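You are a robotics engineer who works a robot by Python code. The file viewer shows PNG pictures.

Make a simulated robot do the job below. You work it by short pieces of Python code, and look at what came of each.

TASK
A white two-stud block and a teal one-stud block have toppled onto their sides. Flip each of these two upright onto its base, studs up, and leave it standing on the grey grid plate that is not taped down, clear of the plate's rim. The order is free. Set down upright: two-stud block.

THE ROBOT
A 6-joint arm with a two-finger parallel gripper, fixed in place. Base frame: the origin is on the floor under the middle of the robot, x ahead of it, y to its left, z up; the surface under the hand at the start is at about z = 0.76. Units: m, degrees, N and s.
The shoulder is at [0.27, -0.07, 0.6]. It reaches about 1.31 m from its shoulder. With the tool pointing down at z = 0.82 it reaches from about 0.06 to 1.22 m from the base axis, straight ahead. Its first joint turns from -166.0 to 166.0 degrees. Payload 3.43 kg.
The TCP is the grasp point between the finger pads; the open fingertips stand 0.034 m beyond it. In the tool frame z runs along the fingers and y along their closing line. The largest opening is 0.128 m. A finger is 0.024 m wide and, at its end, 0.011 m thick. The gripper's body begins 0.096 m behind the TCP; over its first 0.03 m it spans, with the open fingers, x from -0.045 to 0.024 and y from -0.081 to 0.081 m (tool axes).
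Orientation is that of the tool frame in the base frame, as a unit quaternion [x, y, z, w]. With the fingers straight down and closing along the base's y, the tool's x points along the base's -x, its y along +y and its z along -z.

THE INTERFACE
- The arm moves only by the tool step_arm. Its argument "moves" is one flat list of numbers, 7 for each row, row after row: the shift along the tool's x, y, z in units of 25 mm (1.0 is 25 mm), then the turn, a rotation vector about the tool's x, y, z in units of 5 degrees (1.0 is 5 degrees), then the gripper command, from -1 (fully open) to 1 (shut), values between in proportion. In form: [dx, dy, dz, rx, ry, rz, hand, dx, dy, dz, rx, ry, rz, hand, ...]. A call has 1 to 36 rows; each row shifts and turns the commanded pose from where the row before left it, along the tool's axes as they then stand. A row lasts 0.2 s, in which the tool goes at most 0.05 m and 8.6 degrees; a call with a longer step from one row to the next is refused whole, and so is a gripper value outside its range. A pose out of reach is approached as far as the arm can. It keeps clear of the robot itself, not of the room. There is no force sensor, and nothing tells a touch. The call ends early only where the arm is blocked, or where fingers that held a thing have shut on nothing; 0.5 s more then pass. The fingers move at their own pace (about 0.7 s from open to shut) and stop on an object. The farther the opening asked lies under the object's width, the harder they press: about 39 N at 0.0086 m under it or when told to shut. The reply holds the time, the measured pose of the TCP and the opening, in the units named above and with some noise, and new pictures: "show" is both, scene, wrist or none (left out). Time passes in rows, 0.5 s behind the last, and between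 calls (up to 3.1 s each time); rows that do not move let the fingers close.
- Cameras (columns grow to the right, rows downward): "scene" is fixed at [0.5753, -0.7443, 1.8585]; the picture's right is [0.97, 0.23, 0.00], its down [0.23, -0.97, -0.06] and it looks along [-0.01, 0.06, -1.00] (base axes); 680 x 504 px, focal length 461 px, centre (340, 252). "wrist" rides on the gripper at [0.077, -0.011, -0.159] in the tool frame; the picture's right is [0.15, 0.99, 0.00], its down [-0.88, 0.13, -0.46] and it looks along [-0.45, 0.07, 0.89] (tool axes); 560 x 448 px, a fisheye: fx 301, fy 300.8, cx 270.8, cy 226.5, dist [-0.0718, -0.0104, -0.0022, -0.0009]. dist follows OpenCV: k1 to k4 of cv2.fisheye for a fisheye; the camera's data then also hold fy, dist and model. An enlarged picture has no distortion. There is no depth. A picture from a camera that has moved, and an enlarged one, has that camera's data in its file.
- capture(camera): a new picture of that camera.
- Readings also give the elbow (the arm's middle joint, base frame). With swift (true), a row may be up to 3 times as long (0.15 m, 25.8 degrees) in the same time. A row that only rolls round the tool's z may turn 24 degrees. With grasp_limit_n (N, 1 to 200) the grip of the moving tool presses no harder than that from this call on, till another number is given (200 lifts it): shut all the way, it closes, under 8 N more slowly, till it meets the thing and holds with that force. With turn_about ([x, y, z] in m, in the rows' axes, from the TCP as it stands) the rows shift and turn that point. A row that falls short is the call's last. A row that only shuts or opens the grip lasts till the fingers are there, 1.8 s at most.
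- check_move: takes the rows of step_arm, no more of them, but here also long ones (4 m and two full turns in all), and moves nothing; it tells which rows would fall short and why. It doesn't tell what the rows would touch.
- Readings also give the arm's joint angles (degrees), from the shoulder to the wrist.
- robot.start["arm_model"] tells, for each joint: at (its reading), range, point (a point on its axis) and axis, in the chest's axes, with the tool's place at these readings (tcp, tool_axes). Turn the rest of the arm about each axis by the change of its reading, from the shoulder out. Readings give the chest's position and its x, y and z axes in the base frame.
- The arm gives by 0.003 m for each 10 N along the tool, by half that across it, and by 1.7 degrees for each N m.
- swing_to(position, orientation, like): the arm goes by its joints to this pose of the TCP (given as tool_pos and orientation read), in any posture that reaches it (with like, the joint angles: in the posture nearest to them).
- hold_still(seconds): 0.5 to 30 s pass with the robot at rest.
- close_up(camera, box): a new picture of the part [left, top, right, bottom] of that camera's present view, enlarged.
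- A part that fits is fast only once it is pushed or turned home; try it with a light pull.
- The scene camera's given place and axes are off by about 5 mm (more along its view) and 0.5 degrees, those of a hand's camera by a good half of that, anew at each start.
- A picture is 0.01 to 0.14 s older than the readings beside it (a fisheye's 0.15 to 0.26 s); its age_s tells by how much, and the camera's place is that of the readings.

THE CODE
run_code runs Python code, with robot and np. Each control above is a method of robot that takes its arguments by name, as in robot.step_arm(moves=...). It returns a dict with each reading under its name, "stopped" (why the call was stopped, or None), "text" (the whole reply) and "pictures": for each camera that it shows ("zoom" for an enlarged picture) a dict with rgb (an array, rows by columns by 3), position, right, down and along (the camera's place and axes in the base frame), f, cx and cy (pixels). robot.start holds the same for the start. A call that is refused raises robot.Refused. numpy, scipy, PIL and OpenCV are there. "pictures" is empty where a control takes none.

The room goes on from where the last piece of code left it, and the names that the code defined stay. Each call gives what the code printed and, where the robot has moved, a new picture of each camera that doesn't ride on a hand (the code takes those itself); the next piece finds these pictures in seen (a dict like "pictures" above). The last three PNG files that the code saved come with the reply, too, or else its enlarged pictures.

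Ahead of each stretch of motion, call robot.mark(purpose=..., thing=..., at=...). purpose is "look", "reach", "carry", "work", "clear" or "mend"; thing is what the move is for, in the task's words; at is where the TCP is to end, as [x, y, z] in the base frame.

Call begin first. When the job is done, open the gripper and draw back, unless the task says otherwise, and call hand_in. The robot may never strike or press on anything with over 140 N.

Request:
begin()

```text
The code runs in /workdir/runs/start0.
t: 0.0
tool_pos: [0.5732, -0.3757, 1.0328]
orientation: [-0.001, 1.0, 0.0, 0.001]
gripper_width: 0.1281
joint angles: [45.4, -9.4, 0.0, 91.2, 0.0, 98.1, -45.4]
elbow: [0.2352, -0.0333, 1.1716]
chest position: [0.2715, -0.0003, 0.5986]
chest axes: [[1.0, 0.0002, -0.0013], [-0.0002, 1.0, 0.0012], [0.0013, -0.0012, 1.0]]
at 0 s; pictures: scene
```

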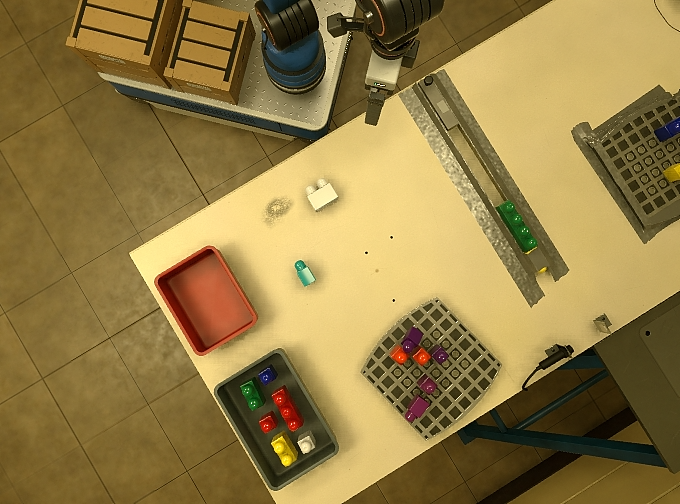

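```python
from PIL import Image
import cv2, json
print(robot.start.keys())
print(robot.start['text'])
print(robot.start['arm_model'])
p=robot.start['pictures']
for k,v in p.items():
    print(k,{a:b for a,b in v.items() if a!='rgb'})
def save(pic,name):
    Image.fromarray(np.asarray(pic['rgb']).astype(np.uint8)).save(name)
z1=robot.close_up(camera='scene',box=[280,160,365,230])['pictures']['zoom']
z2=robot.close_up(camera='scene',box=[265,240,350,310])['pictures']['zoom']
z3=robot.close_up(camera='scene',box=[345,285,520,450])['pictures']['zoom']
for z in (z1,z2,z3): print({a:b for a,b in z.items() if a!='rgb'}, z['rgb'].shape)
save(z1,'z1.png');save(z2,'z2.png');save(z3,'z3.png')
```

```text
dict_keys(['stopped', 'text', 't', 'tool_pos', 'orientation', 'gripper_width', 'joint angles', 'elbow', 'chest position', 'chest axes', 'pictures', 'arm_model'])
t: 0.0
tool_pos: [0.5732, -0.3757, 1.0328]
orientation: [-0.001, 1.0, 0.0, 0.001]
gripper_width: 0.1281
joint angles: [45.4, -9.4, 0.0, 91.2, 0.0, 98.1, -45.4]
elbow: [0.2352, -0.0333, 1.1716]
chest position: [0.2715, -0.0003, 0.5986]
chest axes: [[1.0, 0.0002, -0.0013], [-0.0002, 1.0, 0.0012], [0.0013, -0.0012, 1.0]]
{'at': [45.36, -9.35, 0.0, 91.19, -0.01, 98.1, -45.41], 'range': [[-164.0, 164.0], [-84.0, 118.0], [0.0, 0.0], [2.0, 147.0], [-164.0, 164.0], [-115.0, 115.0], [-172.0, 172.0]], 'point': [[-0.0006, -0.0695, -0.1634], [-0.0008, -0.0693, 0.0016], [-0.0206, -0.0492, 0.171], [-0.0357, -0.034, 0.5736], [0.0682, -0.1392, 0.6405], [0.2988, -0.3727, 0.6881], [0.2989, -0.3729, 0.6181]], 'axis': [[0.0013, -0.0012, -1.0], [0.7115, 0.7026, 0.0001], [0.0, 0.0, 0.0], [0.7115, 0.7026, 0.0001], [0.6953, -0.7042, 0.1437], [0.7116, 0.7026, -0.0001], [0.002, -0.0021, -1.0]], 'slides': [False, False, False, False, False, False,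 False], 'tcp': [0.2993, -0.3732, 0.4371], 'tool_axes': [[-1.0, -0.0008, -0.002], [-0.0008, 1.0, -0.0021], [0.002, -0.0021, -1.0]]}
scene {'position': array([ 0.5753, -0.7443,  1.8585]), 'right': array([0.9731, 0.2305, 0.    ]), 'down': array([ 0.2301, -0.9714, -0.0587]), 'along': array([-0.0135,  0.0571, -0.9983]), 'f': 460.8, 'cx': 340.0, 'cy': 252.0, 'age_s': 0.097}
wrist {'position': array([ 0.4947, -0.3865,  1.1914]), 'right': array([-1.475e-01,  9.891e-01,  4.000e-04]), 'down': array([0.8806, 0.131 , 0.4555]), 'along': array([ 0.4504,  0.0676, -0.8903]), 'f': 301.0, 'cx': 270.8, 'cy': 226.5, 'fy': 300.8, 'dist': array([-0.0718, -0.0104, -0.0022, -0.0009]), 'model': 'fisheye', 'age_s': 0.171}
{'position': array([ 0.5753, -0.7443,  1.8585]), 'right': array([0.9731, 0.2305, 0.    ]), 'down': array([ 0.2301, -0.9714, -0.0587]), 'along': array([-0.0135,  0.0571, -0.9983]), 'f': 3317.7, 'cx': 466.0, 'cy': 662.4, 'age_s': 0.097} (504, 680, 3)
{'position': array([ 0.5753, -0.7443,  1.8585]), 'right': array([0.9731, 0.2305, 0.    ]), 'down': array([ 0.2301, -0.9714, -0.0587]), 'along': array([-0.0135,  0.0571, -0.9983]), 'f': 3317.7, 'cx': 574.0, 'cy': 86.4, 'age_s': 0.097} (504, 680, 3)
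{'position': array([ 0.5753, -0.7443,  1.8585]), 'right': array([0.9731, 0.2305, 0.    ]), 'down': array([ 0.2301, -0.9714, -0.0587]), 'along': array([-0.0135,  0.0571, -0.9983]), 'f': 1407.5, 'cx': 57.5, 'cy': -100.8, 'age_s': 0.097} (504, 680, 3)
at 0 s; pictures: z1.png, z2.png, z3.png
```

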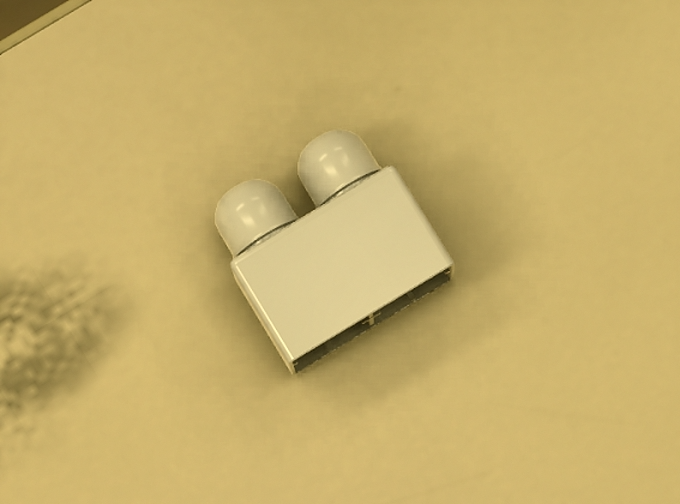

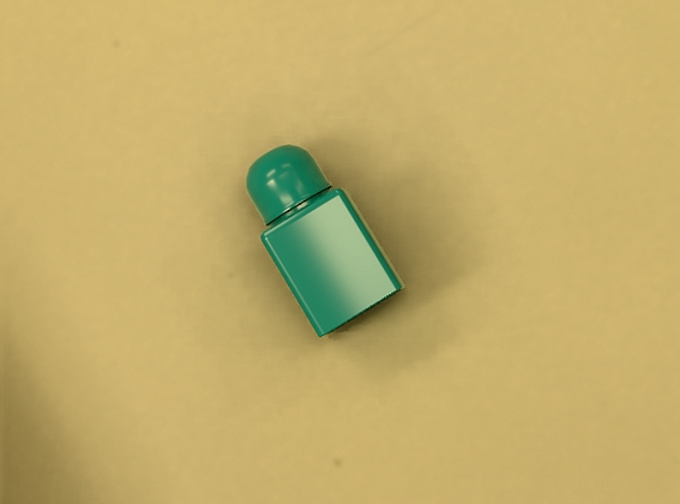

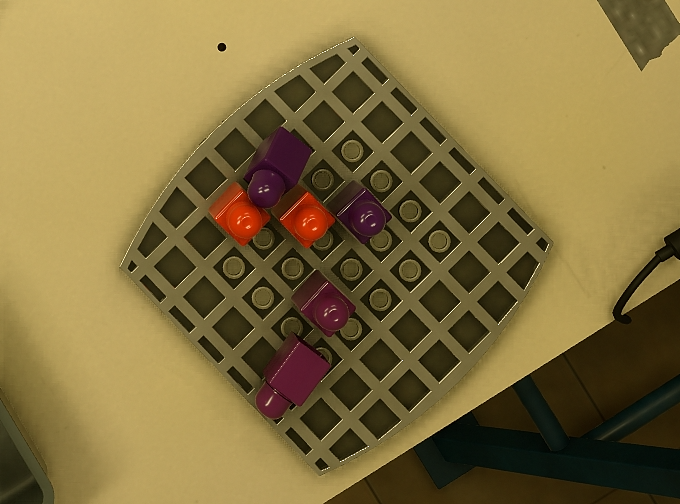

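```python
w0=robot.capture(camera='wrist')['pictures']['wrist']
save(w0,'w0.png')
z4=robot.close_up(camera='scene',box=[400,290,510,375])['pictures']['zoom']
z5=robot.close_up(camera='scene',box=[400,360,510,445])['pictures']['zoom']
save(z4,'z4.png');save(z5,'z5.png')
```

```text
at 0 s; pictures: w0.png, z4.png, z5.png
```

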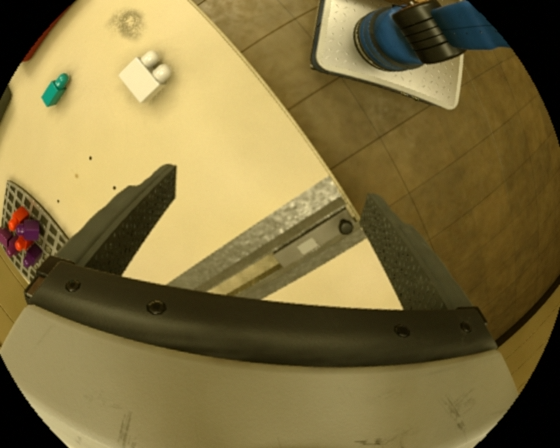

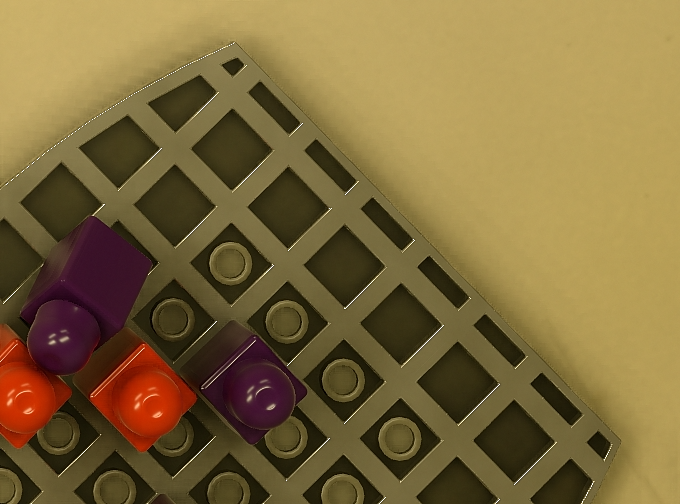

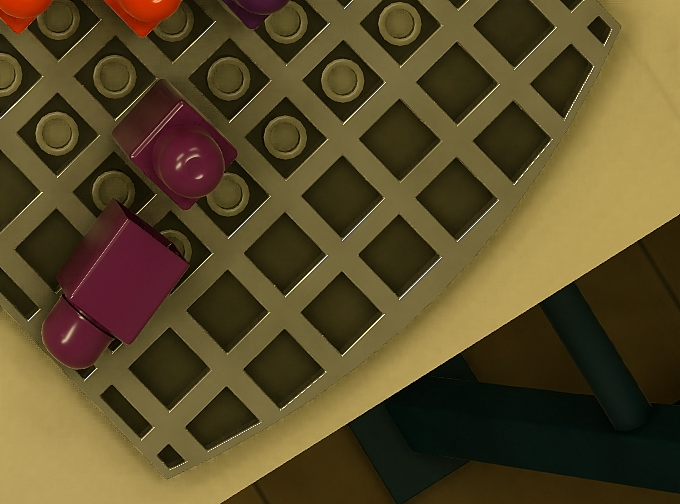

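```python
wz1=robot.close_up(camera='wrist',box=[100,35,195,115])['pictures']['zoom']
wz2=robot.close_up(camera='wrist',box=[15,55,100,125])['pictures']['zoom']
wz3=robot.close_up(camera='wrist',box=[0,170,110,290])['pictures']['zoom']
for z in (wz1,wz2,wz3): print({a:b for a,b in z.items() if a!='rgb'}, z['rgb'].shape)
save(wz1,'wz1.png');save(wz2,'wz2.png');save(wz3,'wz3.png')
```

```text
{'position': array([ 0.4947, -0.3865,  1.1914]), 'right': array([-1.475e-01,  9.891e-01,  4.000e-04]), 'down': array([0.8806, 0.131 , 0.4555]), 'along': array([ 0.4504,  0.0676, -0.8903]), 'f': 945.7, 'cx': 820.0, 'cy': 931.4, 'age_s': 0.171} (560, 560, 3)
{'position': array([ 0.4947, -0.3865,  1.1914]), 'right': array([-1.475e-01,  9.891e-01,  4.000e-04]), 'down': array([0.8806, 0.131 , 0.4555]), 'along': array([ 0.4504,  0.0676, -0.8903]), 'f': 324.3, 'cx': 695.2, 'cy': 695.2, 'age_s': 0.171} (560, 560, 3)
{'position': array([ 0.4947, -0.3865,  1.1914]), 'right': array([-1.475e-01,  9.891e-01,  4.000e-04]), 'down': array([0.8806, 0.131 , 0.4555]), 'along': array([ 0.4504,  0.0676, -0.8903]), 'f': 587.2, 'cx': 917.0, 'cy': 267.0, 'age_s': 0.171} (560, 560, 3)
at 0 s; pictures: wz1.png, wz2.png, wz3.png
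```

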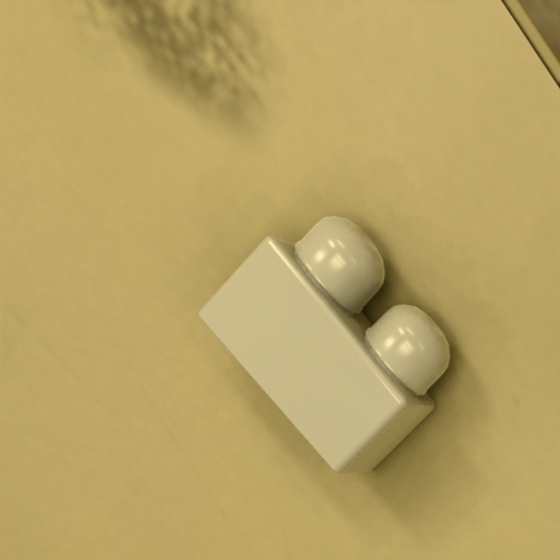

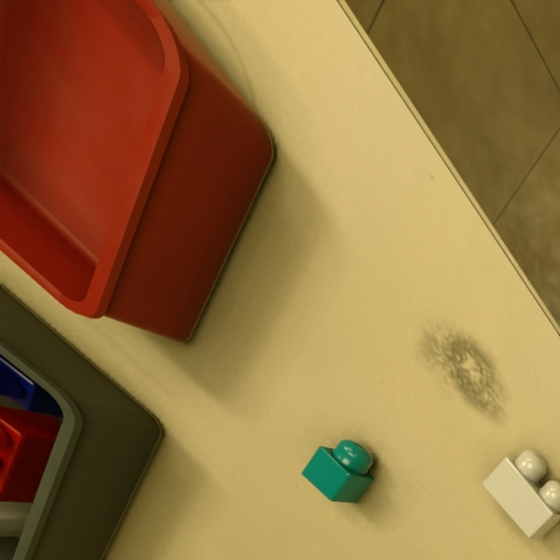

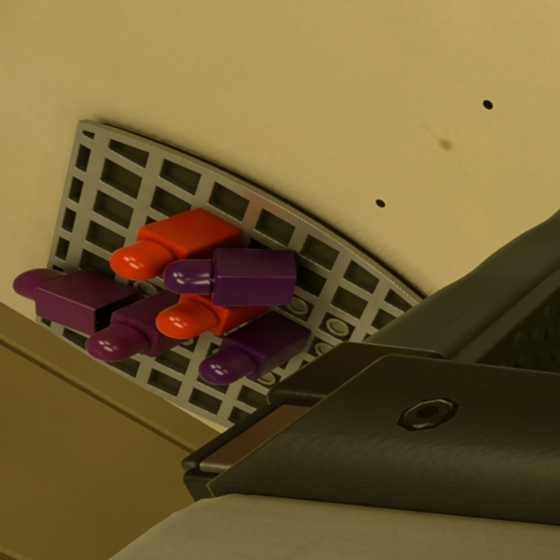

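```python
g1=robot.close_up(camera='scene',box=[315,0,455,135])['pictures']['zoom']
g2=robot.close_up(camera='scene',box=[540,70,680,250])['pictures']['zoom']
g3=robot.close_up(camera='scene',box=[350,320,460,405])['pictures']['zoom']
save(g1,'g1.png');save(g2,'g2.png');save(g3,'g3.png')
```

```text
at 0 s; pictures: g1.png, g2.png, g3.png
```

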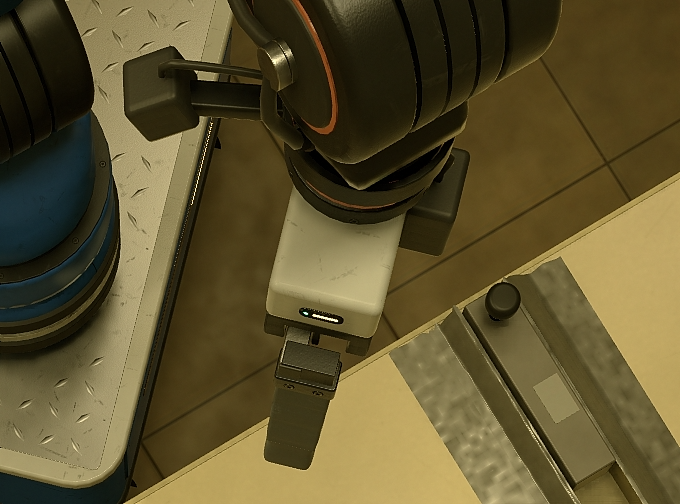

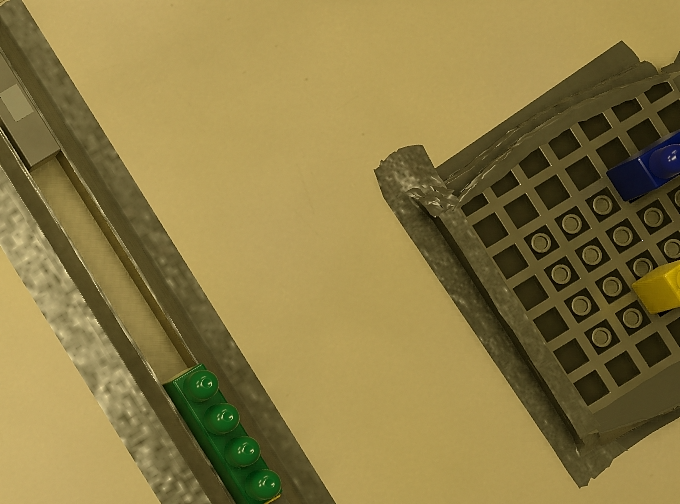

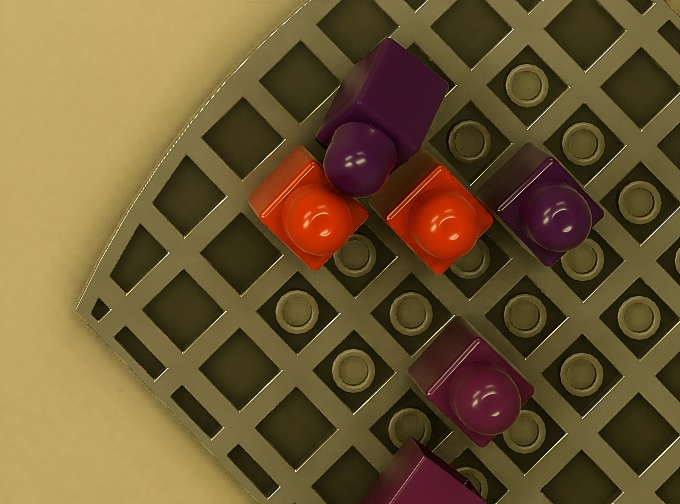

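```python
from scipy.spatial.transform import Rotation as Rot
from scipy.optimize import least_squares
np.set_printoptions(precision=4,suppress=True,linewidth=160)
def camR(p): return np.array([p['right'],p['down'],p['along']],float).T
def ray(p,u,v):
    if p.get('model')=='fisheye':
        K=np.array([[p['f'],0,p['cx']],[0,p['fy'],p['cy']],[0,0,1.]])
        x,y=cv2.fisheye.undistortPoints(np.array([[[u,v]]],float),K,np.array(p['dist']))[0,0]
    else: x,y=(u-p['cx'])/p['f'],(v-p['cy'])/p['f']
    d=camR(p)@np.array([x,y,1.]); return np.array(p['position'],float),d/np.linalg.norm(d)
def onz(p,u,v,z):
    o,d=ray(p,u,v); return o+d*(z-o[2])/d[2]
def proj(p,X):
    X=np.atleast_2d(X); c=(X-np.array(p['position']))@np.linalg.inv(camR(p)).T
    if p.get('model')=='fisheye':
        r=np.hypot(c[:,0],c[:,1]); th=np.arctan2(r,c[:,2]); k=p['dist']
        td=th*(1+k[0]*th**2+k[1]*th**4+k[2]*th**6+k[3]*th**8)
        return np.c_[p['f']*td*c[:,0]/r+p['cx'],p['fy']*td*c[:,1]/r+p['cy']]
    return np.c_[p['f']*c[:,0]/c[:,2]+p['cx'],p['f']*c[:,1]/c[:,2]+p['cy']]
def tri(obs):
    A=np.zeros((3,3));b=np.zeros(3);rs=[ray(*o) for o in obs]
    for o,d in rs:
        M=np.eye(3)-np.outer(d,d);A+=M;b+=M@o
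    X=np.linalg.solve(A,b)
    return X,[round(float(np.linalg.norm(np.cross(X-o,d))),4) for o,d in rs]
S=robot.start['pictures']['scene']
print('white top corners')
for a,b in [((232,261),(269,236)),((393,166),(403,403)),((453,264),(335,471)),((294,362),(199,314))]:
    print(tri([(z1,*a),(wz1,*b)]), onz(z1,*a,0.791))
print('teal')
for a,b in [((262,234),(319,446)),((340,188),(349,476)),((403,288),(331,501)),((322,336),(302,472))]:
    print(tri([(z2,*a),(wz2,*b)]), onz(z2,*a,0.791))
print('dots')
print(tri([(z3,221.5,47),(wz3,380.5,203)]))
print('plate corner', tri([(z3,120,266),(wz3,80,120)]))
for a in [(120,266),(355,37),(552,244),(322,476)]: print(onz(z3,*a,0.77))
zd=robot.close_up(camera='scene',box=[340,225,430,310])['pictures']['zoom']
wzd=robot.close_up(camera='wrist',box=[45,140,130,215])['pictures']['zoom']
save(zd,'zd.png');save(wzd,'wzd.png')
```

```text
white top corners
(array([ 0.4592, -0.5763,  0.8071]), [0.0006, 0.0006]) [ 0.4569 -0.5737  0.791 ]
(array([ 0.5021, -0.5346,  0.8076]), [0.0004, 0.0004]) [ 0.5005 -0.5314  0.791 ]
(array([ 0.528 , -0.5608,  0.8065]), [0.0004, 0.0004]) [ 0.5269 -0.5582  0.791 ]
(array([ 0.4856, -0.6032,  0.8058]), [0.0002, 0.0002]) [ 0.4842 -0.6012  0.791 ]
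teal
(array([ 0.4767, -0.7524,  0.8069]), [0.0009, 0.0009]) [ 0.4742 -0.7526  0.791 ]
(array([ 0.4975, -0.7325,  0.8065]), [0.0012, 0.0012]) [ 0.4952 -0.7325  0.791 ]
(array([ 0.5236, -0.7587,  0.8054]), [0.0005, 0.0005]) [ 0.5224 -0.759   0.791 ]
(array([ 0.5019, -0.7795,  0.8041]), [0.0003, 0.0003]) [ 0.5007 -0.78    0.791 ]
dots
(array([ 0.7101, -0.7633,  0.7751]), [0.0011, 0.0011])
plate corner (array([ 0.671 , -0.9405,  0.7867]), [0.001, 0.001])
[ 0.6716 -0.9438  0.77  ]
[ 0.8081 -0.7327  0.77  ]
[ 0.9889 -0.8517  0.77  ]
[ 0.856  -1.0612  0.77  ]
at 0 s; pictures: zd.png, wzd.png
```

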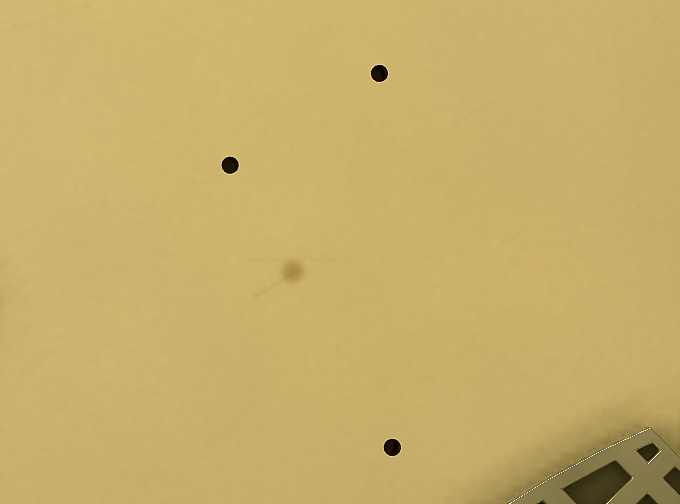

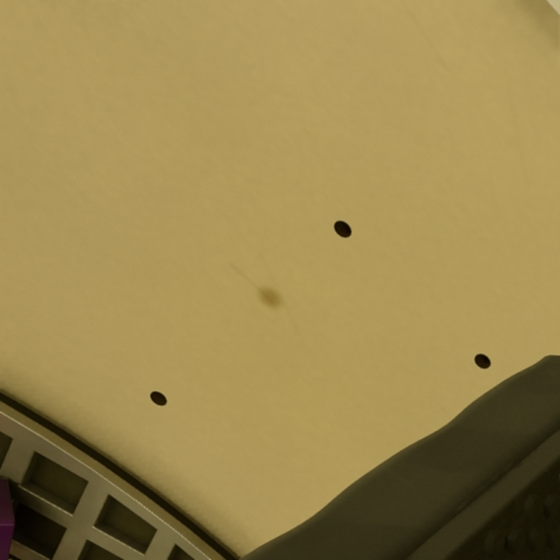

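```python
for a,b in [((379.3,73.5),(482.5,361)),((230,165),(342.7,229)),((392.3,447.3),(158.3,398.5))]:
    print(tri([(zd,*a),(wzd,*b)]))
am=robot.start['arm_model']
Cp=np.array(robot.start['chest position']);Ca=np.array(robot.start['chest axes']).T
def fk(q,full=False):
    R=np.eye(3);t=np.zeros(3);pts=[]
    for i in range(7):
        ax=np.array(am['axis'][i]);pt=np.array(am['point'][i])
        pts.append(Cp+Ca@(R@pt+t))
        if np.linalg.norm(ax)<.5: continue
        Ri=Rot.from_rotvec(ax/np.linalg.norm(ax)*np.radians(q[i]-am['at'][i])).as_matrix()
        t=R@(pt-Ri@pt)+t;R=R@Ri
    P=Cp+Ca@(R@np.array(am['tcp'])+t); RR=Ca@R@np.array(am['tool_axes']).T
    return (P,RR,pts) if full else (P,RR)
print(fk(am['at']))
idx=[0,1,3,4,5,6]
def ik(P,R,q0):
    def f(x):
        q=np.zeros(7);q[idx]=x;p,r=fk(q)
        return np.r_[(p-P)*10,Rot.from_matrix(r@R.T).as_rotvec()]
    s=least_squares(f,np.array(q0,float)[idx]);q=np.zeros(7);q[idx]=s.x
    return q,np.linalg.norm(s.fun)
def ortho(p,z,c,ex,ey,half,res=0.0004):
    n=int(2*half/res);g=(np.arange(n)-n/2)*res
    U,V=np.meshgrid(g,-g)
    X=np.array([c[0],c[1],z])+U[...,None]*ex+V[...,None]*ey
    uv=proj(p,X.reshape(-1,3)).reshape(n,n,2).astype(np.float32)
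    return cv2.remap(np.asarray(p['rgb']).astype(np.uint8),uv[...,0],uv[...,1],cv2.INTER_CUBIC)
im=ortho(z3,0.78,(0.83,-0.89),np.array([1,0,0.]),np.array([0,1,0.]),0.2)
for x in np.arange(0.65,1.03,0.05):
    u=int(500+(x-0.83)/0.0004);cv2.line(im,(u,0),(u,999),(0,255,255),1);cv2.putText(im,'%.2f'%x,(u+2,15),0,0.5,(0,0,255),1)
for y in np.arange(-1.05,-0.69,0.05):
    v=int(500-(y+0.89)/0.0004);cv2.line(im,(0,v),(999,v),(0,255,255),1);cv2.putText(im,'%.2f'%y,(2,v-2),0,0.5,(0,0,255),1)
Image.fromarray(im).save('o.png')
```

```text
(array([ 0.6719, -0.6204,  0.7756]), [0.0008, 0.0008])
(array([ 0.6225, -0.6696,  0.7758]), [0.0009, 0.0009])
(array([ 0.7104, -0.7634,  0.7754]), [0.0011, 0.0011])
(array([ 0.5714, -0.374 ,  1.0349]), array([[-1.    , -0.001 ,  0.0007],
       [-0.001 ,  1.    , -0.0009],
       [-0.0007, -0.0009, -1.    ]]))
at 0 s; pictures: o.png
```

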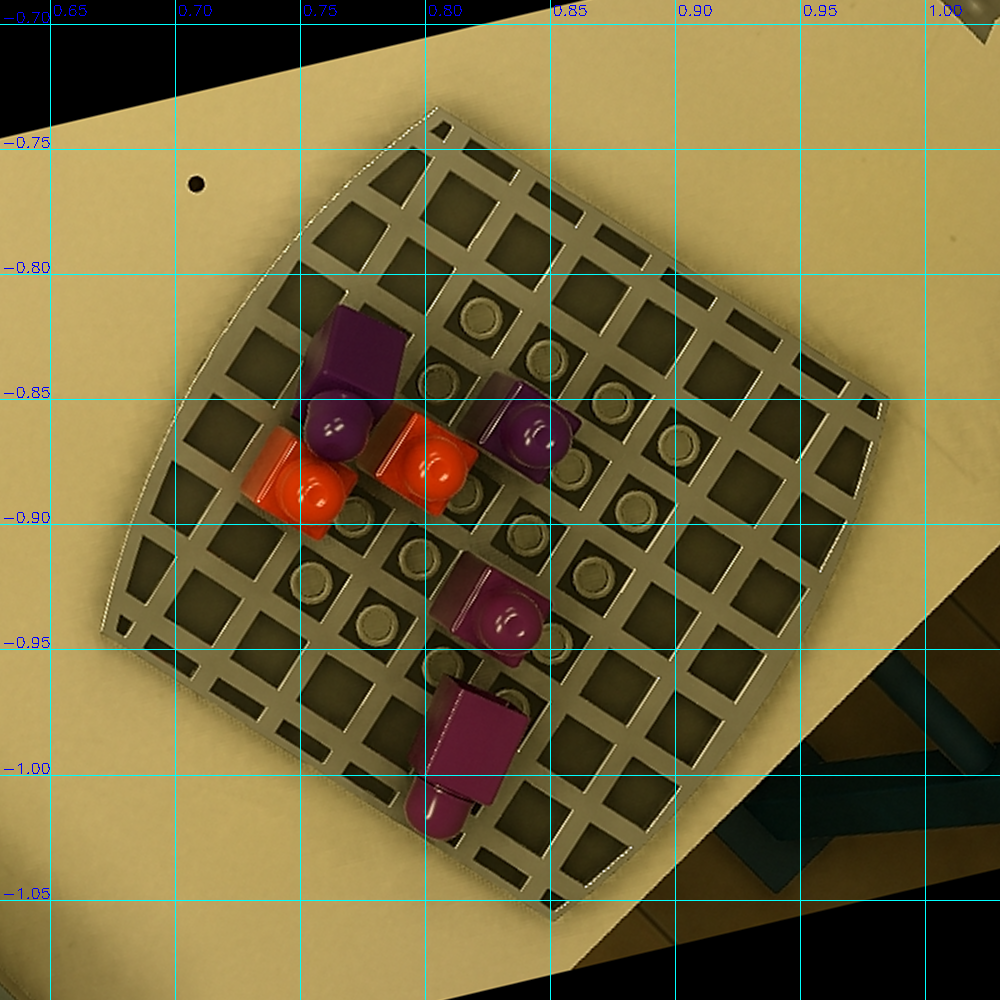

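```python
def toolR(az,tilt,roll=0):
    a,t=np.radians(az),np.radians(tilt)
    z=np.array([np.sin(t)*np.cos(a),np.sin(t)*np.sin(a),-np.cos(t)])
    x=np.array([-np.cos(t)*np.cos(a),-np.cos(t)*np.sin(a),-np.sin(t)])
    return np.c_[x,np.cross(z,x),z]@Rot.from_rotvec([0,0,np.radians(roll)]).as_matrix()
q0=np.array(am['at'])
def sweep(keys,q,n=12):
    for (P0,a0),(P1,a1) in zip(keys[:-1],keys[1:]):
        for s in np.linspace(0,1,n+1)[1:]:
            q,e=ik(np.array(P0)*(1-s)+np.array(P1)*s,toolR(*(np.array(a0)*(1-s)+np.array(a1)*s)),q)
            if round(s*n)%3==0: print(round(s,2),q.round(0),round(e,4))
        print()
    return q
Wc=np.array([0.4937,-0.5687,0.79]);Tc=np.array([0.5,-0.756,0.79])
def tcpfor(c,ang,back=0.028): return np.array(c)-toolR(*ang)[:,2]*back
aW=(-45.4,50,0)
for sg in (1,-1):
    aP=(-33,40,180*sg)
    keys=[(robot.start['tool_pos'],(0,0,0)),(tcpfor(Wc,aW,0.08)+[0,0,0.03],aW),(tcpfor(Wc,aW),aW),(tcpfor(Wc,aW)+[0,0,0.1],aW),(tcpfor([0.9,-0.89,0.9],aP),aP),(tcpfor([0.9,-0.89,0.805],aP),aP),(tcpfor(Tc,(-45.4,50,180*sg)),(-45.4,50,180*sg))]
    sweep(keys,q0);print('------')
```

```text
0.25 [ 57. -13.   0. 100.   9.  84. -46.] 0.0
0.5 [ 67. -17.   0. 110.  18.  69. -48.] 0.0
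0.75 [ 76. -19.   0. 120.  30.  54. -54.] 0.0
1.0 [ 82. -20.   0. 129.  49.  37. -68.] 0.0

0.25 [ 81. -19.   0. 130.  51.  35. -70.] 0.0
0.5 [ 80. -17.   0. 131.  53.  33. -72.] 0.0
0.75 [ 79. -16.   0. 132.  56.  31. -75.] 0.0
1.0 [ 78. -14.   0. 133.  59.  29. -78.] 0.0

0.25 [ 78. -15.   0. 131.  54.  31. -72.] 0.0
0.5 [ 78. -16.   0. 128.  50.  33. -67.] 0.0
0.75 [ 78. -17.   0. 126.  46.  35. -63.] 0.0
1.0 [ 78. -17.   0. 123.  43.  37. -59.] 0.0

0.25 [ 69.  -5.   0. 111.  35.  35.  -4.] 0.0
0.5 [63.  7.  0. 96. 28. 37. 50.] 0.0
0.75 [ 59.  21.   0.  77.  22.  45. 102.] 0.0
1.0 [ 56.  38.   0.  47.  17.  59. 152.] 0.0

0.25 [ 56.  37.   0.  51.  18.  56. 151.] 0.0
0.5 [ 56.  37.   0.  54.  19.  53. 150.] 0.0
0.75 [ 56.  37.   0.  58.  20.  50. 149.] 0.0
1.0 [ 56.  37.   0.  60.  20.  47. 147.] 0.0

0.25 [ 61.  26.   0.  79.  27.  38. 139.] 0.0
0.5 [ 66.  18.   0.  94.  37.  32. 128.] 0.0
0.75 [ 73.  11.   0. 105.  49.  30. 114.] 0.0
1.0 [ 82.   5.   0. 114.  60.  31.  99.] 0.0

------
0.25 [ 57. -13.   0. 100.   9.  84. -46.] 0.0
0.5 [ 67. -17.   0. 110.  18.  69. -48.] 0.0
0.75 [ 76. -19.   0. 120.  30.  54. -54.] 0.0
1.0 [ 82. -20.   0. 129.  49.  37. -68.] 0.0

0.25 [ 81. -19.   0. 130.  51.  35. -70.] 0.0
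0.5 [ 80. -17.   0. 131.  53.  33. -72.] 0.0
0.75 [ 79. -16.   0. 132.  56.  31. -75.] 0.0
1.0 [ 78. -14.   0. 133.  59.  29. -78.] 0.0

0.25 [ 78. -15.   0. 131.  54.  31. -72.] 0.0
0.5 [ 78. -16.   0. 128.  50.  33. -67.] 0.0
0.75 [ 78. -17.   0. 126.  46.  35. -63.] 0.0
1.0 [ 78. -17.   0. 123.  43.  37. -59.] 0.0

0.25 [ 69.  -5.   0. 111.  35.  35. -94.] 0.0
0.5 [  63.    7.    0.   96.   28.   37. -130.] 0.0
0.75 [  59.   21.    0.   77.   22.   45. -168.] 0.0
1.0 [  56.   38.    0.   47.   17.   59. -208.] 0.0

0.25 [  56.   37.    0.   51.   18.   56. -209.] 0.0
0.5 [  56.   37.    0.   54.   19.   53. -210.] 0.0
0.75 [  56.   37.    0.   58.   20.   50. -211.] 0.0
1.0 [  56.   37.    0.   60.   20.   47. -213.] 0.0

0.25 [  61.   26.    0.   79.   27.   38. -221.] 0.0
0.5 [  66.   18.    0.   94.   37.   32. -232.] 0.0
0.75 [  73.   11.    0.  105.   49.   30. -246.] 0.0
1.0 [  82.    5.    0.  114.   60.   31. -261.] 0.0

------
at 0 s; pictures: none, as the robot has not moved
```

```python
def readpose(n=8):
    rs=[robot.capture(camera='wrist') for _ in range(n)]
    P=np.mean([r['tool_pos'] for r in rs],0);R=Rot.from_quat([r['orientation'] for r in rs]).mean().as_matrix()
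    return P,R,rs
r=robot.capture(camera='wrist');print(r.keys());print(r['text'])
```

```text
dict_keys(['stopped', 'text', 'taken', 'pictures'])
taken
at 0 s; pictures: none, as the robot has not moved
```

```python
def g_of(w): return float(np.clip(1-2*w/0.128,-1,1))
cmd={'P':np.array(robot.start['tool_pos']),'R':Rot.from_quat(robot.start['orientation']).as_matrix()}
def rows_for(poses):
    P,R=cmd['P'].copy(),cmd['R'].copy();rows=[]
    for Pn,Rn,g in poses:
        d=R.T@(Pn-P)/0.025;w=np.degrees(Rot.from_matrix(R.T@Rn).as_rotvec())/5
        rows.append(np.r_[d,w,g]);P,R=np.array(Pn),Rn
    return np.array(rows)
def go(poses,show='none',**kw):
    rows=rows_for(poses)
    r=robot.step_arm(moves=[float(x) for x in rows.ravel()],show=show,**kw)
    cmd['P'],cmd['R']=np.array(poses[-1][0]),poses[-1][1]
    print(r['text']);print('stopped',r['stopped'])
    print('err mm',(np.array(r['tool_pos'])-cmd['P'])*1000,'deg',np.degrees(Rot.from_matrix(Rot.from_quat(r['orientation']).as_matrix()@cmd['R'].T).as_rotvec()))
    return r
def chk(poses):
    rows=rows_for(poses)
    print('n',len(rows),'max step',np.linalg.norm(rows[:,:3],axis=1).max()*25,'max turn',np.linalg.norm(rows[:,3:6],axis=1).max()*5)
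    t=robot.check_move(moves=[float(x) for x in rows.ravel()])['text'];print(t);return t
def ease(n,a=0.25):
    t=np.linspace(0,1,2001);v=np.minimum(1,np.minimum(t,1-t)/a);s=np.cumsum(v);s=(s-s[0])/(s[-1]-s[0])
    return np.interp(np.linspace(0,1,n+1)[1:],t,s)
Ppre=tcpfor(Wc,aW,0.07)+[0,0,0.03]
poses=[(cmd['P']*(1-s)+Ppre*s,toolR(aW[0]*s,aW[1]*s),g_of(0.128-0.036*s)) for s in ease(12)]
t=chk(poses)
```

```text
n 12 max step 28.512913452655496 max turn 7.5027111631342
every row is in reach
at 0 s; pictures: scene
```

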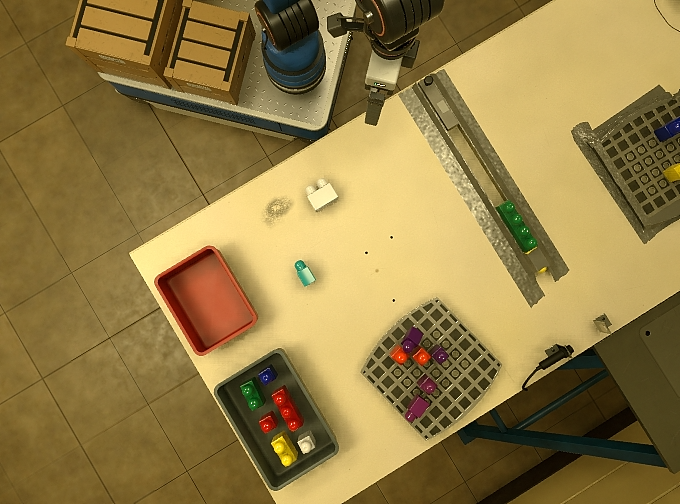

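```python
robot.mark(purpose='reach',thing='white two-stud block',at=[float(x) for x in Ppre])
r1=go(poses,show='wrist')
w1=r1['pictures']['wrist'];save(w1,'w1.png')
print({a:b for a,b in w1.items() if a!='rgb'})
```

```text
t: 3.7
tool_pos: [0.4547, -0.5304, 0.8669]
orientation: [0.351, 0.837, -0.164, 0.387]
gripper_width: 0.0921
joint angles: [81.3, -19.5, 0.0, 129.3, 48.5, 36.5, -67.1]
elbow: [0.2459, 0.078, 1.1544]
joints allow a turn about the tool's z of: [240.0, -100.0]
chest position: [0.2714, -0.0002, 0.5986]
chest axes: [[1.0, 0.0, -0.0011], [0.0, 1.0, 0.0009], [0.0011, -0.0009, 1.0]]
stopped None
err mm [-1.3484  0.1189  1.9049] deg [ 0.101   0.3291 -0.1783]
{'position': array([ 0.3277, -0.415 ,  0.9122]), 'right': array([ 0.6399,  0.76  , -0.1136]), 'down': array([ 0.2478, -0.0641,  0.9666]), 'along': array([ 0.7275, -0.6468, -0.2293]), 'f': 301.0, 'cx': 270.8, 'cy': 226.5, 'fy': 300.8, 'dist': array([-0.0718, -0.0104, -0.0022, -0.0009]), 'model': 'fisheye', 'age_s': 0.164}
at 4 s; pictures: scene, w1.png
```

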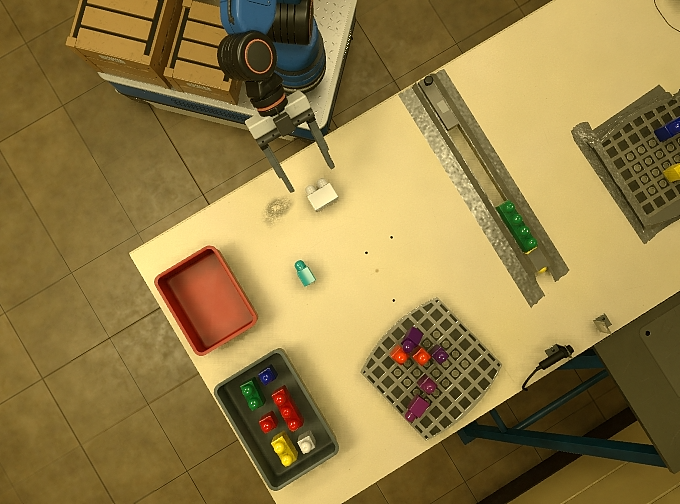

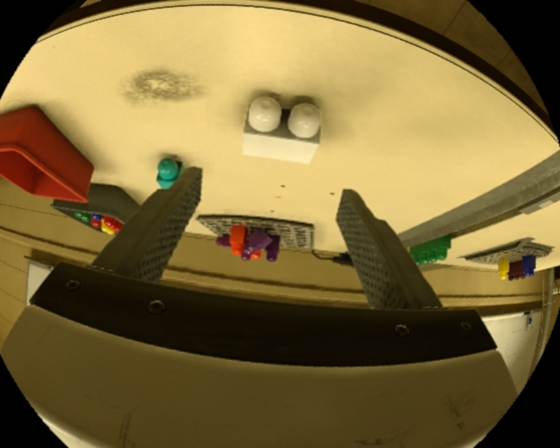

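```python
def cu(cam,box,name):
    z=robot.close_up(camera=cam,box=box)['pictures']['zoom'];save(z,name);return z
a1=cu('wrist',[232,80,332,180],'a1.png')
a2=cu('wrist',[250,165,345,260],'a2.png')
a3=cu('wrist',[190,185,285,280],'a3.png')
for z in (a1,a2,a3): print({a:b for a,b in z.items() if a!='rgb'})
```

```text
{'position': array([ 0.3277, -0.415 ,  0.9122]), 'right': array([ 0.6399,  0.76  , -0.1136]), 'down': array([ 0.2478, -0.0641,  0.9666]), 'along': array([ 0.7275, -0.6468, -0.2293]), 'f': 1411.9, 'cx': 218.9, 'cy': 780.2, 'age_s': 0.164}
{'position': array([ 0.3277, -0.415 ,  0.9122]), 'right': array([ 0.6399,  0.76  , -0.1136]), 'down': array([ 0.2478, -0.0641,  0.9666]), 'along': array([ 0.7275, -0.6468, -0.2293]), 'f': 1705.6, 'cx': 120.0, 'cy': 364.0, 'age_s': 0.164}
{'position': array([ 0.3277, -0.415 ,  0.9122]), 'right': array([ 0.6399,  0.76  , -0.1136]), 'down': array([ 0.2478, -0.0641,  0.9666]), 'along': array([ 0.7275, -0.6468, -0.2293]), 'f': 1700.8, 'cx': 477.5, 'cy': 243.5, 'age_s': 0.164}
at 4 s; pictures: a1.png, a2.png, a3.png
```

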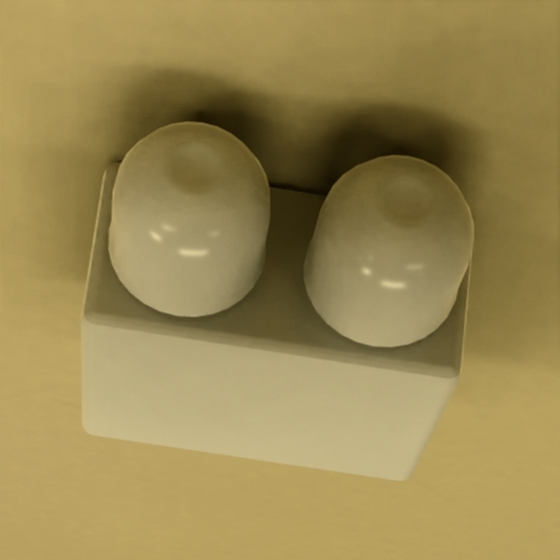

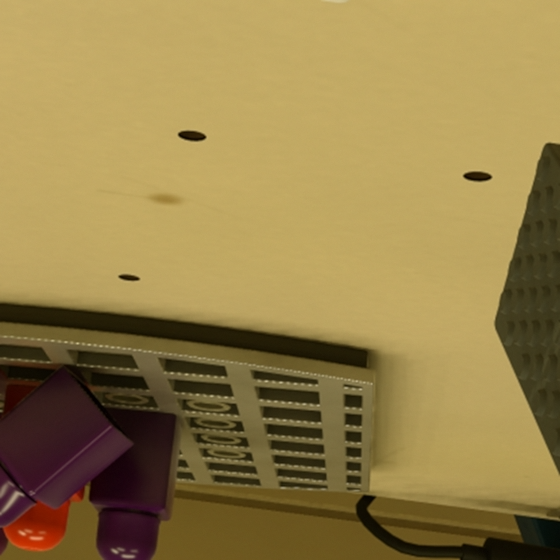

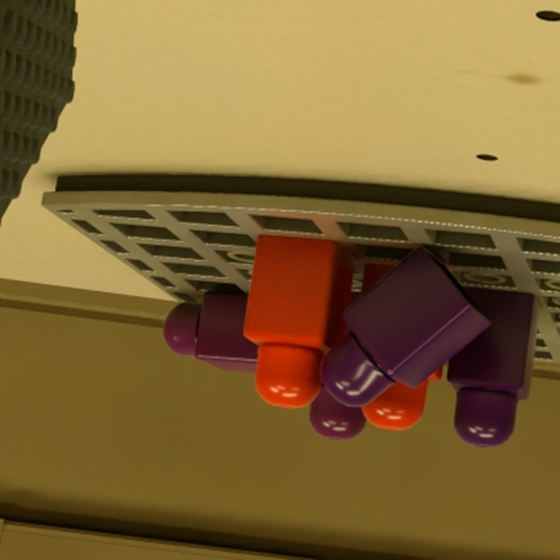

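```python
a4=cu('scene',[250,120,363,204],'a4.png')
a5=cu('wrist',[140,140,235,235],'a5.png')
a6=cu('wrist',[315,165,410,260],'a6.png')
```

```text
at 4 s; pictures: a4.png, a5.png, a6.png
```

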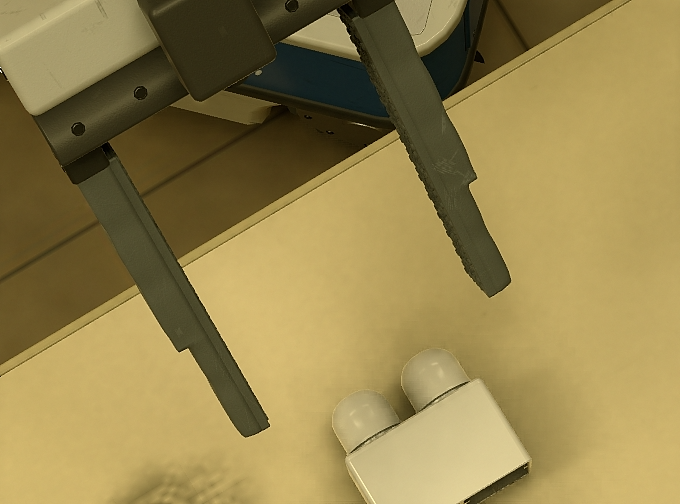

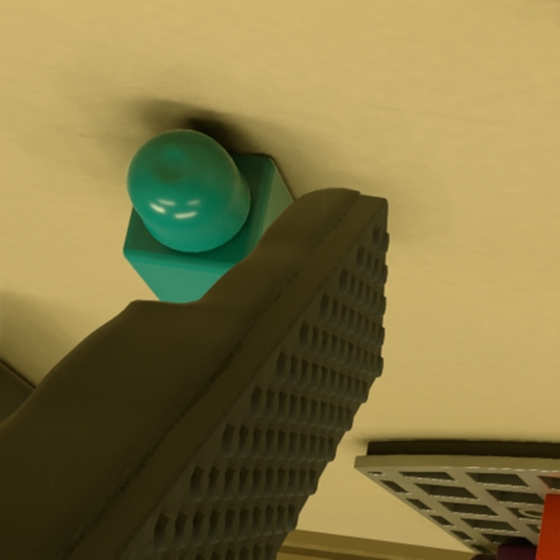

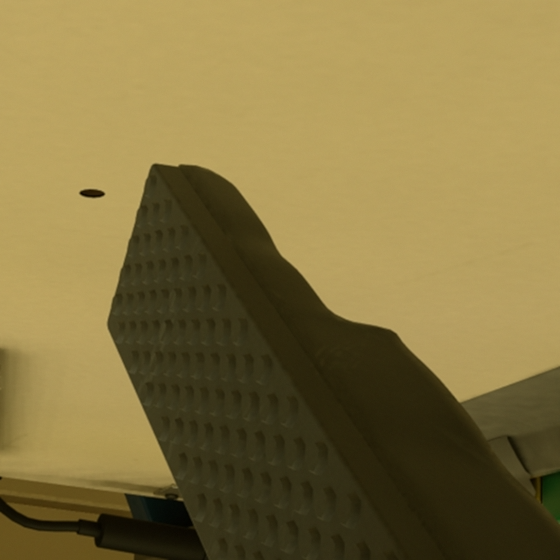

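```python
def pose_of(r): return np.array(r['tool_pos'],float),Rot.from_quat(r['orientation']).as_matrix()
views={0:pose_of(robot.start),1:pose_of(r1)}
# obs: name, pic, view id ('s' scene), u, v, sigma px
obs=[]
def add(n,*L):
    for pic,vid,u,v,s in L: obs.append((n,pic,vid,u,v,s))
add('d1',(zd,'s',379.3,73.5,.7),(wzd,0,482.5,361,.7),(a2,1,477.5,176.5,.7))
add('d2',(zd,'s',230,165,.7),(wzd,0,342.7,229,.7),(a2,1,192,135.5,.7))
add('d3',(zd,'s',392.3,447.3,.7),(wzd,0,158.3,398.5,.7),(a2,1,129,277.7,.7))
add('pc1',(g3,'s',75,312,2),(wz3,0,80,120,1.5),(a3,1,42,205,2))
add('pc2',(z4,'s',235,42,2),(a2,1,374,382,2))
add('wA',(z1,'s',232,261,2),(wz1,0,269,236,2),(a1,1,86,320,4))
add('wB',(z1,'s',393,166,2),(wz1,0,403,403,2),(a1,1,457,378,4))
add('wC',(z1,'s',453,264,2),(wz1,0,335,471,2),(a1,1,406,480,4))
add('wD',(z1,'s',294,362,2),(wz1,0,199,314,2),(a1,1,84,433,4))
tobs=[(a5,1,1,387,198,(1,-1),0.0921,4),(a5,1,1,380,372,(-1,-1),0.0921,6),(a6,1,1,153,164,(1,1),0.0921,4),(a6,1,1,108,324,(-1,1),0.0921,4),
      (a4,'s',1,269,426,(-1,-1),0.0921,2),(a4,'s',1,490,297,(-1,1),0.0921,2)]
def corr(pic,vid,par):
    p=dict(pic);R=camR(pic);U,_,Vt=np.linalg.svd(R);R=U@Vt
    c=par['s'] if vid=='s' else par['w']
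    o=np.array(pic['position'])+R@c[:3];R=R@Rot.from_rotvec(c[3:]).as_matrix()
    if vid!='s' and vid in par['v']:
        e=par['v'][vid];o=o+e[:3];R=Rot.from_rotvec(e[3:]).as_matrix()@R
    p['position']=o;p['right'],p['down'],p['along']=R.T
    return p
def bundle(verbose=True):
    names=sorted({o[0] for o in obs});vs=sorted(views)
    X0=np.array([tri([(o[1],o[3],o[4]) for o in obs if o[0]==n])[0] for n in names])
    def unpack(x):
        par={'s':x[:6],'w':x[6:12],'f':x[12:15],'v':{v:x[15+6*i:21+6*i] for i,v in enumerate(vs)}}
        return par,dict(zip(names,x[15+6*len(vs):].reshape(-1,3)))
    def f(x):
        par,X=unpack(x);res=[]
        for n,pic,vid,u,v,s in obs: res+=list((proj(corr(pic,vid,par),X[n])[0]-[u,v])/s)
        for pic,vid,tv,u,v,(sx,sy),w,s in tobs:
            P,R=views[tv];Y=P+par['v'][tv][:3]+R@np.array([sx*(0.012+par['f'][0]),sy*(w/2+par['f'][1]),0.034+par['f'][2]])
            res+=list((proj(corr(pic,vid,par),Y)[0]-[u,v])/s)
        res+=list(par['s']/[.004,.004,.008,.007,.007,.007])+list(par['w']/[.0025,.0025,.004,.004,.004,.004])+list(par['f']/[.0015,.001,.001])
        for v in vs: res+=list(par['v'][v]/[.0007,.0007,.0007,.0015,.0015,.0015])
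        res+=[(X['d1'][2]-X['d2'][2])/.0003,(X['d1'][2]-X['d3'][2])/.0003,(X['pc1'][2]-X['pc2'][2])/.0007]
        return np.array(res)
    s=least_squares(f,np.r_[np.zeros(15+6*len(vs)),X0.ravel()],x_scale=0.001)
    par,X=unpack(s.x);sd=np.sqrt(np.diag(np.linalg.inv(s.jac.T@s.jac)));_,SD=unpack(sd)
    if verbose:
        print('cost',2*s.cost,'dof',len(s.fun)-len(s.x),'max',np.abs(s.fun).max());print(par)
        for n in names: print(n,X[n],SD[n])
    return par,X
par,X=bundle()
```

```text
cost 19.491012775207874 dof 40 max 2.713581924023625
{'s': array([ 0.0017,  0.0025, -0.0014, -0.0061,  0.0066, -0.0065]), 'w': array([-0.0013,  0.0009,  0.0109, -0.0015, -0.0018, -0.003 ]), 'f': array([-0.0004,  0.0007, -0.0009]), 'v': {0: array([ 0.0003,  0.    , -0.0001,  0.    , -0.0004,  0.0002]), 1: array([-0.0004,  0.    ,  0.0001, -0.0001,  0.0003, -0.0003])}}
d1 [ 0.6832 -0.625   0.7607] [0.0012 0.0012 0.0013]
d2 [ 0.6332 -0.6753  0.7606] [0.0011 0.0013 0.0012]
d3 [ 0.7229 -0.7702  0.7607] [0.0015 0.0018 0.0014]
pc1 [ 0.6839 -0.9512  0.7727] [0.0017 0.0026 0.0016]
pc2 [ 0.819  -0.7381  0.7727] [0.002  0.0018 0.0016]
wA [ 0.4667 -0.5813  0.7907] [0.0009 0.001  0.0012]
wB [ 0.5101 -0.5388  0.7907] [0.0009 0.0009 0.0012]
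wC [ 0.5366 -0.5653  0.7912] [0.0009 0.001  0.0013]
wD [ 0.4937 -0.6085  0.791 ] [0.0009 0.0011 0.0013]
at 4 s; pictures: none, as the robot has not moved
```

```python
def rebase(r): cmd['P'],cmd['R']=pose_of(r)
rebase(r1)
ZT=0.7607
Wc=np.mean([X[k] for k in('wA','wB','wC','wD')],0);Wc[2]=ZT+0.015
aW=(-45.2,50,0);h=np.array([np.cos(np.radians(aW[0])),np.sin(np.radians(aW[0])),0])
tip=Wc+0.005*h;tip[2]=ZT+0.014
Rg=toolR(*aW);Pg=tip-0.034*Rg[:,2];print(Pg)
def slerpR(R0,R1,s): return Rot.from_rotvec(s*Rot.from_matrix(R1@R0.T).as_rotvec()).as_matrix()@R0
def line(P1,R1,n,g0,g1=None):
    g1=g0 if g1 is None else g1
    return [(cmd['P']*(1-s)+P1*s,slerpR(cmd['R'],R1,s),g0*(1-s)+g1*s) for s in ease(n,0.35)]
poses=line(Pg,Rg,7,g_of(0.092))+[(Pg,Rg,1.0)]
robot.mark(purpose='reach',thing='white two-stud block',at=[float(x) for x in Pg])
r2=go(poses,show='wrist',grasp_limit_n=22)
views[2]=pose_of(r2)
save(r2['pictures']['wrist'],'w2.png')
b1=cu('wrist',[200,120,345,265],'b1.png')
b2=cu('scene',[255,135,368,219],'b2.png')
```

```text
[ 0.487  -0.5585  0.7966]
t: 9.5
tool_pos: [0.4856, -0.557, 0.7983]
orientation: [0.348, 0.836, -0.16, 0.392]
gripper_width: 0.0
joint angles: [77.5, -12.9, 0.0, 133.3, 61.7, 28.1, -80.5]
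elbow: [0.2522, 0.0135, 1.1685]
joints allow a turn about the tool's z of: [250.0, -90.0]
chest position: [0.2714, -0.0004, 0.5986]
chest axes: [[1.0, 0.0, -0.0011], [0.0, 1.0, 0.0011], [0.0011, -0.0011, 1.0]]
stopped None
err mm [-1.3608  1.536   1.7452] deg [ 0.1317 -0.2987  0.1413]
at 10 s; pictures: scene, w2.png, b1.png, b2.png
```

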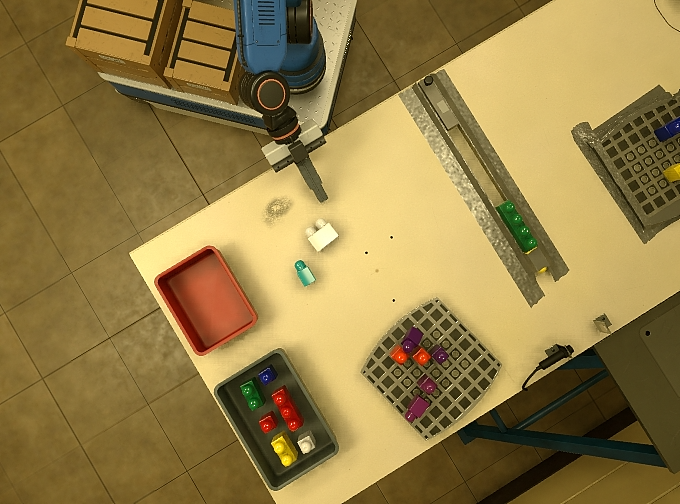

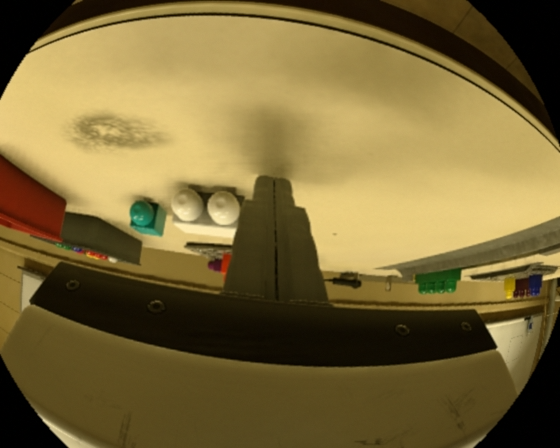

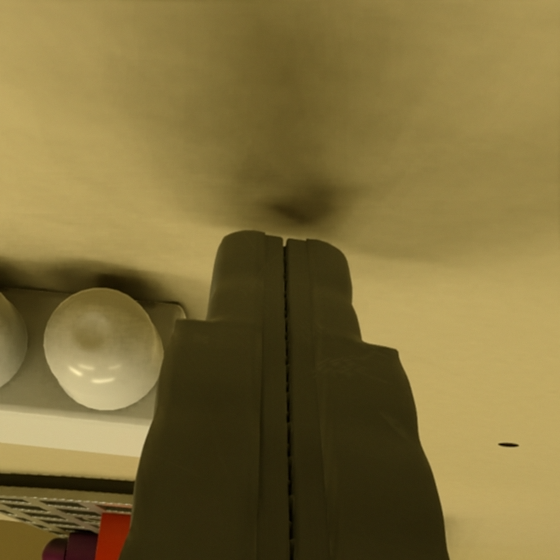

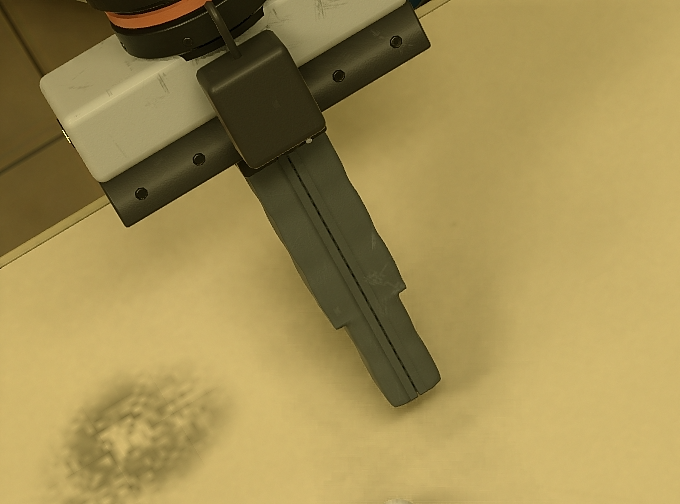

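```python
c1=cu('scene',[262,210,375,294],'c1.png')
c2=cu('wrist',[160,160,255,255],'c2.png')
c3=cu('wrist',[100,170,195,265],'c3.png')
```

```text
at 10 s; pictures: c1.png, c2.png, c3.png
```

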